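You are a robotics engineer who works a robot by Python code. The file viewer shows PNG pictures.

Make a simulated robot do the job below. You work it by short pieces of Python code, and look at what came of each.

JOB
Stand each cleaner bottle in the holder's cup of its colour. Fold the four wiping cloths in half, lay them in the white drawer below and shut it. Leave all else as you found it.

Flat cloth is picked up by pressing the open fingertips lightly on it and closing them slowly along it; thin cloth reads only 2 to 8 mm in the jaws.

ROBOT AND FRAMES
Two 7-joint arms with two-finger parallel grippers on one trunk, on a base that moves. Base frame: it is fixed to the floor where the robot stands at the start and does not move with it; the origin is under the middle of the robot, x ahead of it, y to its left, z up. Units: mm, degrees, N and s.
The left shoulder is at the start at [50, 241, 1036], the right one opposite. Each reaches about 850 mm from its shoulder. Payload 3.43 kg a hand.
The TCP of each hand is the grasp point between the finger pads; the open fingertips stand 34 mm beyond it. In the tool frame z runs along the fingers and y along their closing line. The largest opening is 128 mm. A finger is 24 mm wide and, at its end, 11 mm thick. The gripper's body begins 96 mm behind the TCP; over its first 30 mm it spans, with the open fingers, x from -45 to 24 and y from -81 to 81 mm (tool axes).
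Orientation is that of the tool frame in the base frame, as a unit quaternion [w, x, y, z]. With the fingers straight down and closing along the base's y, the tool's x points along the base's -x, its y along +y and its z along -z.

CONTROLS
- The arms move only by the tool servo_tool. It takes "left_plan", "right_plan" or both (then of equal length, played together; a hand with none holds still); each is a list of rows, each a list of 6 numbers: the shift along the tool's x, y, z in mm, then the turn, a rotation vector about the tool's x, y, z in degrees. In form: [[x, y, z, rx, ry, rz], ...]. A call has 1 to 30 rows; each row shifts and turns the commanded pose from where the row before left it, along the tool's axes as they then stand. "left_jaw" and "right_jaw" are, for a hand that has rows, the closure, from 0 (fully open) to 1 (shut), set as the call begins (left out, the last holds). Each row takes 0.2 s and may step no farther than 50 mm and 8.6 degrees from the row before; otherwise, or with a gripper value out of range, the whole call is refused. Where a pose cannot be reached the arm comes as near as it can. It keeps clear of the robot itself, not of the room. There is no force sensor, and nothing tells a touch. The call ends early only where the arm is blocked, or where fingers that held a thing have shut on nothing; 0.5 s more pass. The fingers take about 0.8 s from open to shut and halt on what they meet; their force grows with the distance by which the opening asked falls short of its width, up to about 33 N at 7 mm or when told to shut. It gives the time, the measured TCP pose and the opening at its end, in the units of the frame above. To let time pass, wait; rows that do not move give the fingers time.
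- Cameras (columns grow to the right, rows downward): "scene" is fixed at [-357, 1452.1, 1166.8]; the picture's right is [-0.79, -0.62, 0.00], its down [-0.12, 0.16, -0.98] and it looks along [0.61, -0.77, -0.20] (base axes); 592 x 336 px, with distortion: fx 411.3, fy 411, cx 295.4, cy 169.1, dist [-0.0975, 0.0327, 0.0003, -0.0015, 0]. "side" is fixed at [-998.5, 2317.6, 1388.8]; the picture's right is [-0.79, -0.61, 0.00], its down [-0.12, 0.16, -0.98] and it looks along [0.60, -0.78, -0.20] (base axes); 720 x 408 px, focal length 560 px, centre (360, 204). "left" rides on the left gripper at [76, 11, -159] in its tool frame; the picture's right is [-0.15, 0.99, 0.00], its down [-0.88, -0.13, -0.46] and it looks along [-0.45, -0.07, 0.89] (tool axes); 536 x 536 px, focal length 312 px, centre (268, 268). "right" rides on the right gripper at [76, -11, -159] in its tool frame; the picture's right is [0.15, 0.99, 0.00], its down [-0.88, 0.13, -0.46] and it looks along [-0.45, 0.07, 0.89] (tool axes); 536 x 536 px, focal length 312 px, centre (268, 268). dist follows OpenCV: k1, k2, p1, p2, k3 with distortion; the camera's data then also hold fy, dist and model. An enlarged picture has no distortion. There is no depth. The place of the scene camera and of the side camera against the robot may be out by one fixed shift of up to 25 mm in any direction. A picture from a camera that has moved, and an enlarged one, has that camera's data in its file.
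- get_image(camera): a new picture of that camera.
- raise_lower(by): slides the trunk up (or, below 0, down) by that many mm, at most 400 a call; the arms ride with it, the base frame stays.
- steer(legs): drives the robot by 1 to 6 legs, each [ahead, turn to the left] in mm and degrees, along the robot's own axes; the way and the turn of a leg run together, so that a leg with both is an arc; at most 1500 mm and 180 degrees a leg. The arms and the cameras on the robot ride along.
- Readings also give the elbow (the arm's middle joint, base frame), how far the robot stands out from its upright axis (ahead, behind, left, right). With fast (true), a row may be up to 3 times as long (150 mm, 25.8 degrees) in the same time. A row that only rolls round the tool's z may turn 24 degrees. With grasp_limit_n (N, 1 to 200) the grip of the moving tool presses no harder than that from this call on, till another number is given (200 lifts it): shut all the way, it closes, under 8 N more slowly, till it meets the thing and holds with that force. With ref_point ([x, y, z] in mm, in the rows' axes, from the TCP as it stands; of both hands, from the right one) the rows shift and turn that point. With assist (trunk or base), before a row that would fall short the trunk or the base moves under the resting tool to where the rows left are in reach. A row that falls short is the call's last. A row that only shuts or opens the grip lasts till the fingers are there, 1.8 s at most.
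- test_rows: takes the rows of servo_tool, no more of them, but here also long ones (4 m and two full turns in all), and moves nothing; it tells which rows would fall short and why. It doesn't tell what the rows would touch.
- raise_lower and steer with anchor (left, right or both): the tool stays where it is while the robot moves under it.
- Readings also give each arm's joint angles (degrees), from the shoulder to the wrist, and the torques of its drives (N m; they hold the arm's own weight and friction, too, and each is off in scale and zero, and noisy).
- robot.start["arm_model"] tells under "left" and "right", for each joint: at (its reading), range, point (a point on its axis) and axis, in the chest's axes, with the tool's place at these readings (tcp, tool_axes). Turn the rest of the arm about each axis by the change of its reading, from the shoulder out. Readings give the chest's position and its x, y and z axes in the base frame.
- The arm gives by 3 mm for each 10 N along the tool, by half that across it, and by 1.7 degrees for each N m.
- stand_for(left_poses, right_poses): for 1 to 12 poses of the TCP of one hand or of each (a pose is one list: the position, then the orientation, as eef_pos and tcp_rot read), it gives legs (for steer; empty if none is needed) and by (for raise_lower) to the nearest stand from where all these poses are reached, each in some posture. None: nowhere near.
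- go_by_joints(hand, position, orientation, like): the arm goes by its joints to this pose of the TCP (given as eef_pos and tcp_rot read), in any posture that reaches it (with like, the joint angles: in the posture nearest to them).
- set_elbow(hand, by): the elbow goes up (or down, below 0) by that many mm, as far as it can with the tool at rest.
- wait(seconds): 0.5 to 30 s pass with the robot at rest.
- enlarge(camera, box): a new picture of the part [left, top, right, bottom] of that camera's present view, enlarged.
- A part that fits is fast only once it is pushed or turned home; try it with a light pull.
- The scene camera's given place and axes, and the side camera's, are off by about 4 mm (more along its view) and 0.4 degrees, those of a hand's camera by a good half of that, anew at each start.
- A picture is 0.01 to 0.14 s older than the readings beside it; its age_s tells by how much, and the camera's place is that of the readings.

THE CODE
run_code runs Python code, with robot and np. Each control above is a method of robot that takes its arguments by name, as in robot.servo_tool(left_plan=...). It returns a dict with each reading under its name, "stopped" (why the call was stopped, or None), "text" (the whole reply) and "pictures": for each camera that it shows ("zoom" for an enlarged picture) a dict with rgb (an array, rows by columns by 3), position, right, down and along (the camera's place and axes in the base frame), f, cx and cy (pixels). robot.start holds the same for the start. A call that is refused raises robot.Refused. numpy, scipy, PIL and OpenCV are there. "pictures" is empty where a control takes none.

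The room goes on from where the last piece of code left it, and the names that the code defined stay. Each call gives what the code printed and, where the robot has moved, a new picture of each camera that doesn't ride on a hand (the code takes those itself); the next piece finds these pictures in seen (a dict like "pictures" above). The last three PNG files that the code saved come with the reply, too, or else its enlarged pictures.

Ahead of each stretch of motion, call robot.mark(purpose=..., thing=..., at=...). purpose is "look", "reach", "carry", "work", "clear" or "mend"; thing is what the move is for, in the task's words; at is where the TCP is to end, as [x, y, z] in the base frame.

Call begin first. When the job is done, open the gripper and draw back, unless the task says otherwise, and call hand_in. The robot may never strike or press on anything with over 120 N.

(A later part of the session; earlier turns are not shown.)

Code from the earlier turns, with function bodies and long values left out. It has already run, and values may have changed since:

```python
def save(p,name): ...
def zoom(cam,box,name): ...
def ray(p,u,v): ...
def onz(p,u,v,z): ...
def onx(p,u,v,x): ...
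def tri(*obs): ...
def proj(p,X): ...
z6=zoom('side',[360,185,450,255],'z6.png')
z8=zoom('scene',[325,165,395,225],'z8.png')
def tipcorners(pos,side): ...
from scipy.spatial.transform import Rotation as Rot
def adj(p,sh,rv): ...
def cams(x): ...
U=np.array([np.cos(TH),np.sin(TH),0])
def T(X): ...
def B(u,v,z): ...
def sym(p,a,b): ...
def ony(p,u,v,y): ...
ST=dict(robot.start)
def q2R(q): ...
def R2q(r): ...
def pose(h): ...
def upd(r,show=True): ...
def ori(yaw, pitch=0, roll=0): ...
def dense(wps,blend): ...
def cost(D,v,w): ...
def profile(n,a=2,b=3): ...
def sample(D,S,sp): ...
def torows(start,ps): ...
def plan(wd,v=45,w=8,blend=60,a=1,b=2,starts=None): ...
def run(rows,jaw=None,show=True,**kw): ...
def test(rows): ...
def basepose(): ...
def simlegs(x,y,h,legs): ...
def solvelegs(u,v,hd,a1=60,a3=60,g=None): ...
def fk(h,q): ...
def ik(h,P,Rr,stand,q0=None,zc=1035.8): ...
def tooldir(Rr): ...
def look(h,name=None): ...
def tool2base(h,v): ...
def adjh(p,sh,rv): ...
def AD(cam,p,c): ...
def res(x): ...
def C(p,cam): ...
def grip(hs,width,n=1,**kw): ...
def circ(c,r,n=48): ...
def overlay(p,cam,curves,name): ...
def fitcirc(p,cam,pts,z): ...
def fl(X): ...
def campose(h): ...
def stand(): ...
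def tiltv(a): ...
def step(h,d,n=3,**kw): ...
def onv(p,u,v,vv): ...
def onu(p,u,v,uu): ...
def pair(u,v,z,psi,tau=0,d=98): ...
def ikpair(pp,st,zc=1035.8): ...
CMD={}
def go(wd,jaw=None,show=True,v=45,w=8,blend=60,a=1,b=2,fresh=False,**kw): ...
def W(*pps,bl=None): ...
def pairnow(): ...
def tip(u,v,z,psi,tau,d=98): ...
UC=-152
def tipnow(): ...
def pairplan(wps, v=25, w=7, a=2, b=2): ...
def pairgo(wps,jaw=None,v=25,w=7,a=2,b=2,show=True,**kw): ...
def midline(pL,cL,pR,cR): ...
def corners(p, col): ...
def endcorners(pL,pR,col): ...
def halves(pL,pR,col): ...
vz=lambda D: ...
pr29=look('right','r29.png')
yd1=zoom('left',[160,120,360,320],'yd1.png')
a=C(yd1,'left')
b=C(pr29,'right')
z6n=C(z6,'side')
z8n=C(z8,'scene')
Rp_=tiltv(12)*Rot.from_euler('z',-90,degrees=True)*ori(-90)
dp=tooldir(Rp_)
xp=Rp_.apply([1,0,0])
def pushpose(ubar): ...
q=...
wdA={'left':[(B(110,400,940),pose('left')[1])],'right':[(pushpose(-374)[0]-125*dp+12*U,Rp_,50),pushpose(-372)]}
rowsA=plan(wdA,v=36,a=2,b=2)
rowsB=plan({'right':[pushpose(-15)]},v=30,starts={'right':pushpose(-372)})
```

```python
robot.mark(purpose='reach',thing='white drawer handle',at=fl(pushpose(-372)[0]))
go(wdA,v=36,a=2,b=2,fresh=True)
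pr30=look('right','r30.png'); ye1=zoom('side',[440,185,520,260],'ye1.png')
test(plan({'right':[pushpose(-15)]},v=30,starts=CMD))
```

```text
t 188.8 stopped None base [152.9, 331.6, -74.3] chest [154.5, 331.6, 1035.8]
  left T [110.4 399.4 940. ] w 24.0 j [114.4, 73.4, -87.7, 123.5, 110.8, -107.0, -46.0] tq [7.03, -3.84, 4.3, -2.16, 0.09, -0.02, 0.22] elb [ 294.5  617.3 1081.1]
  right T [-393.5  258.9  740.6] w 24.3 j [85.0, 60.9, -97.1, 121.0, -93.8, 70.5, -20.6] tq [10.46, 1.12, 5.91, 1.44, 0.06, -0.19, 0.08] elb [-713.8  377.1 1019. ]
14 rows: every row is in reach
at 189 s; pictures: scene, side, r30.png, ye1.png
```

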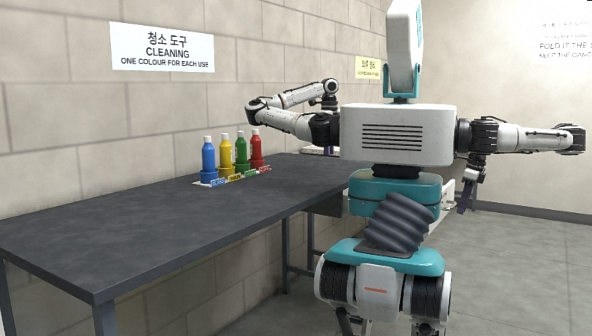

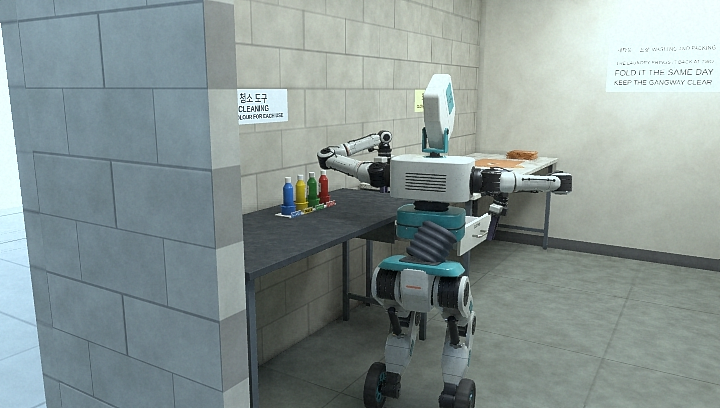

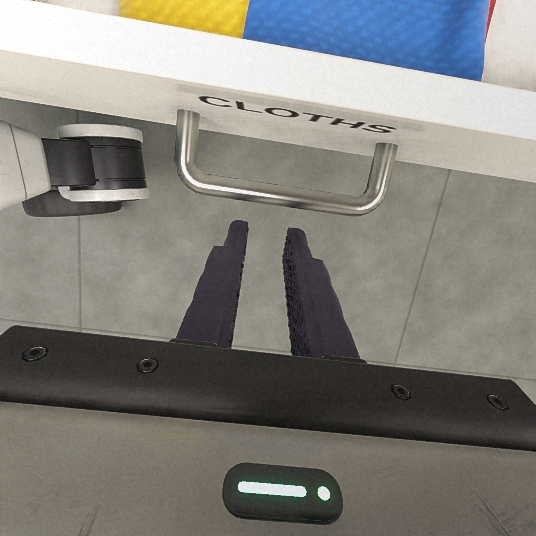

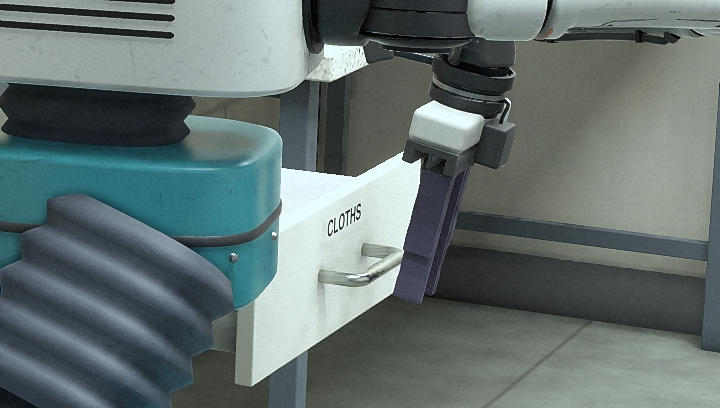

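```python
robot.mark(purpose='work',thing='white drawer',at=fl(pushpose(-28)[0]))
def barnow():
    p,r=pose('right'); return T(p+18*tooldir(r)+18*r.apply([1,0,0]))
go({'right':[pushpose(-32)]},v=26,a=3,b=4); print('bar',barnow())
for ub in (-22,-14):
    b0=barnow()[0]
    r=go({'right':[pushpose(ub)]},v=5,a=0,b=0,show=False); print(ub,'bar',barnow(),ST['right_joint torques'],r['stopped'])
    if r['stopped'] or barnow()[0]-b0<3: break
pr31=look('right','r31.png')
```

```text
t 192.4 stopped None base [152.4, 331.6, -74.4] chest [151.8, 332.0, 1034.3]
  left T [107.7 399.5 941.1] w 24.0 j [114.5, 73.2, -87.6, 123.3, 110.9, -107.2, -45.9] tq [7.08, -3.19, 4.6, -2.3, 0.13, -0.07, 0.19] elb [ 294.4  616.3 1080. ]
  right T [-72.3 257.7 739.6] w 25.1 j [83.9, -1.5, -93.9, 76.4, -94.2, 75.7, -2.7] tq [16.28, -12.59, 14.52, 0.27, -0.93, -9.56, 0.41] elb [-406.6  286.9 1000. ]
bar [-51.6 258.  724.8]
-22 bar [-51.7 258.  724.7] [16.39, -18.77, 18.34, 0.01, -1.42, -14.63, 0.48] None
at 193 s; pictures: scene, side, r31.png
```

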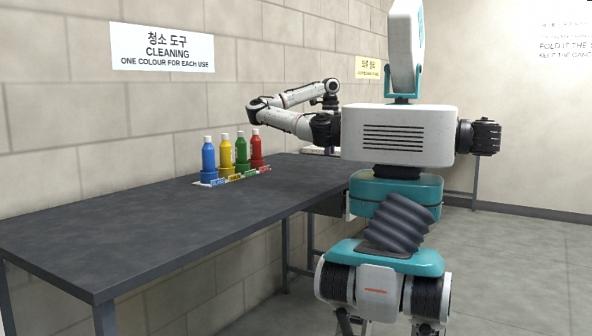

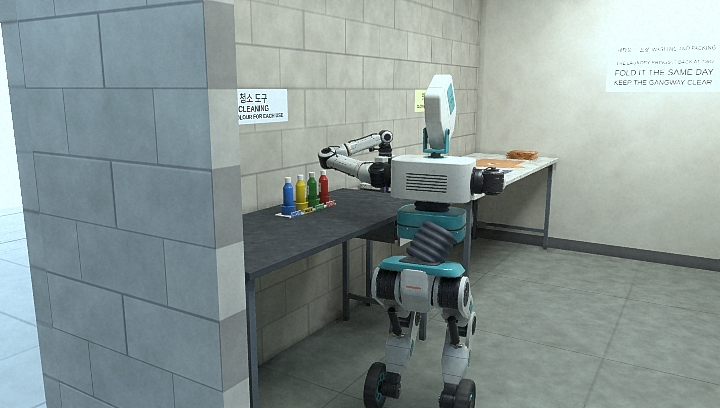

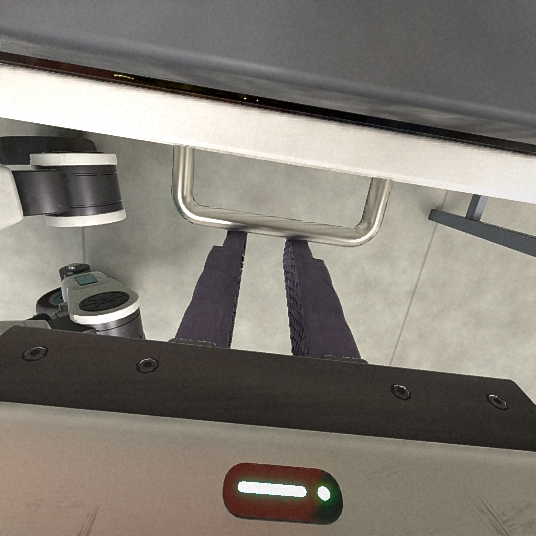

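```python
endR=(B(-135,290,905),Rot.from_euler('z',-90,degrees=True)*ori(-90))
robot.mark(purpose='clear',thing='white drawer',at=fl(endR[0]))
go({'right':[pushpose(-68)]},v=22,a=0,b=0,show=False)
pr32=look('right')
go({'right':[(pushpose(-80)[0]-70*dp,Rp_,35),endR],'left':[(B(100,405,945),pose('left')[1])]},v=36,a=1,b=2,jaw={'left':128,'right':128})
pr33=look('right')
ref=[([B(-52.5,200,726),B(-52.5,312,726)],'red'),([B(-17.5,48,789),B(-17.5,465,789)],'red'),([B(0,0,820),B(0,500,820)],'yellow')]
overlay(pr33,'right',ref,'r33.png')
yf1=zoom('scene',[185,115,285,195],'yf1.png'); yf2=zoom('scene',[295,170,375,235],'yf2.png')
```

```text
t 196.1 stopped None base [152.9, 331.6, -74.3] chest [154.7, 331.7, 1034.2]
  left T [101.  404.6 945.1] w 128.0 j [115.2, 72.4, -86.8, 124.5, 112.6, -107.6, -43.5] tq [7.26, -4.09, 4.63, -2.36, 0.18, -0.06, 0.19] elb [ 293.   613.4 1083. ]
  right T [-134.8  291.   905.5] w 128.0 j [102.0, 3.3, -84.2, 87.0, -78.3, 97.2, 4.5] tq [13.9, 0.85, 5.77, -0.81, -0.06, 0.04, 0.05] elb [-431.8  286.6 1101. ]
at 196 s; pictures: scene, side, r33.png, yf1.png, yf2.png
```

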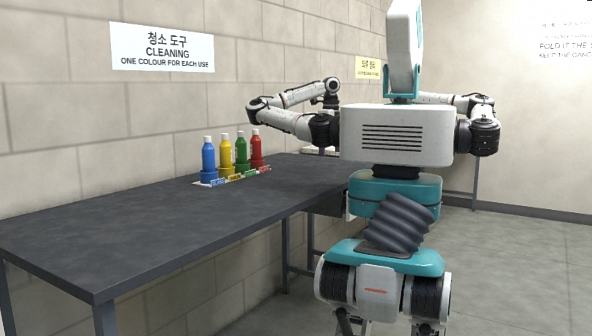

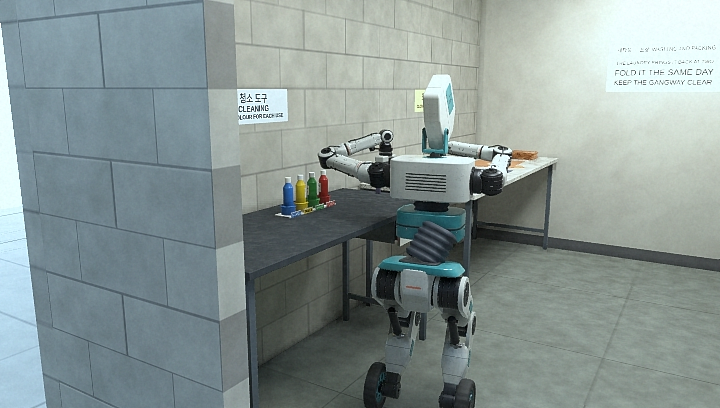

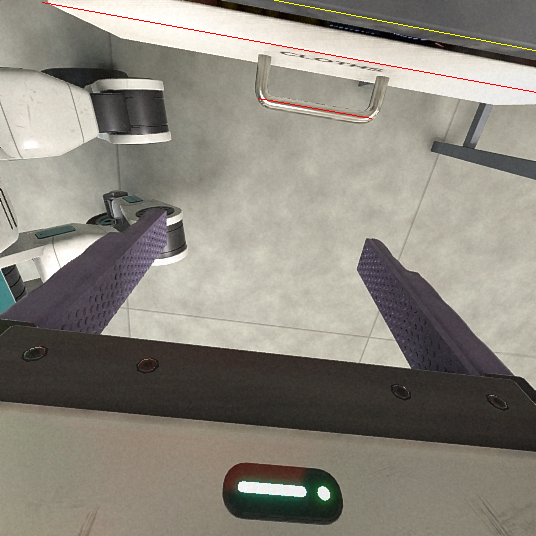

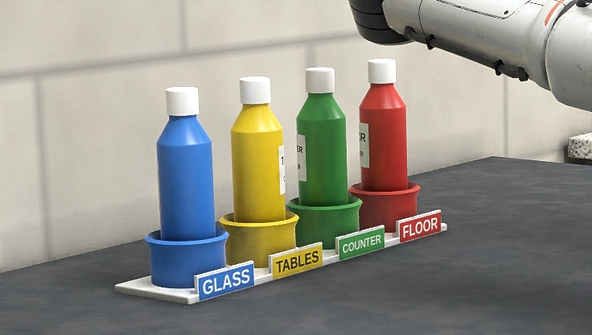

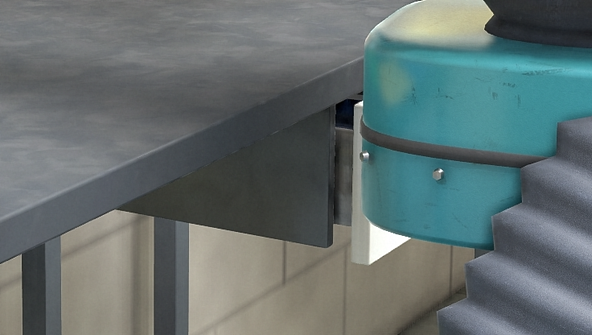

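Request:
hand_in()

```text
Handed in.
```

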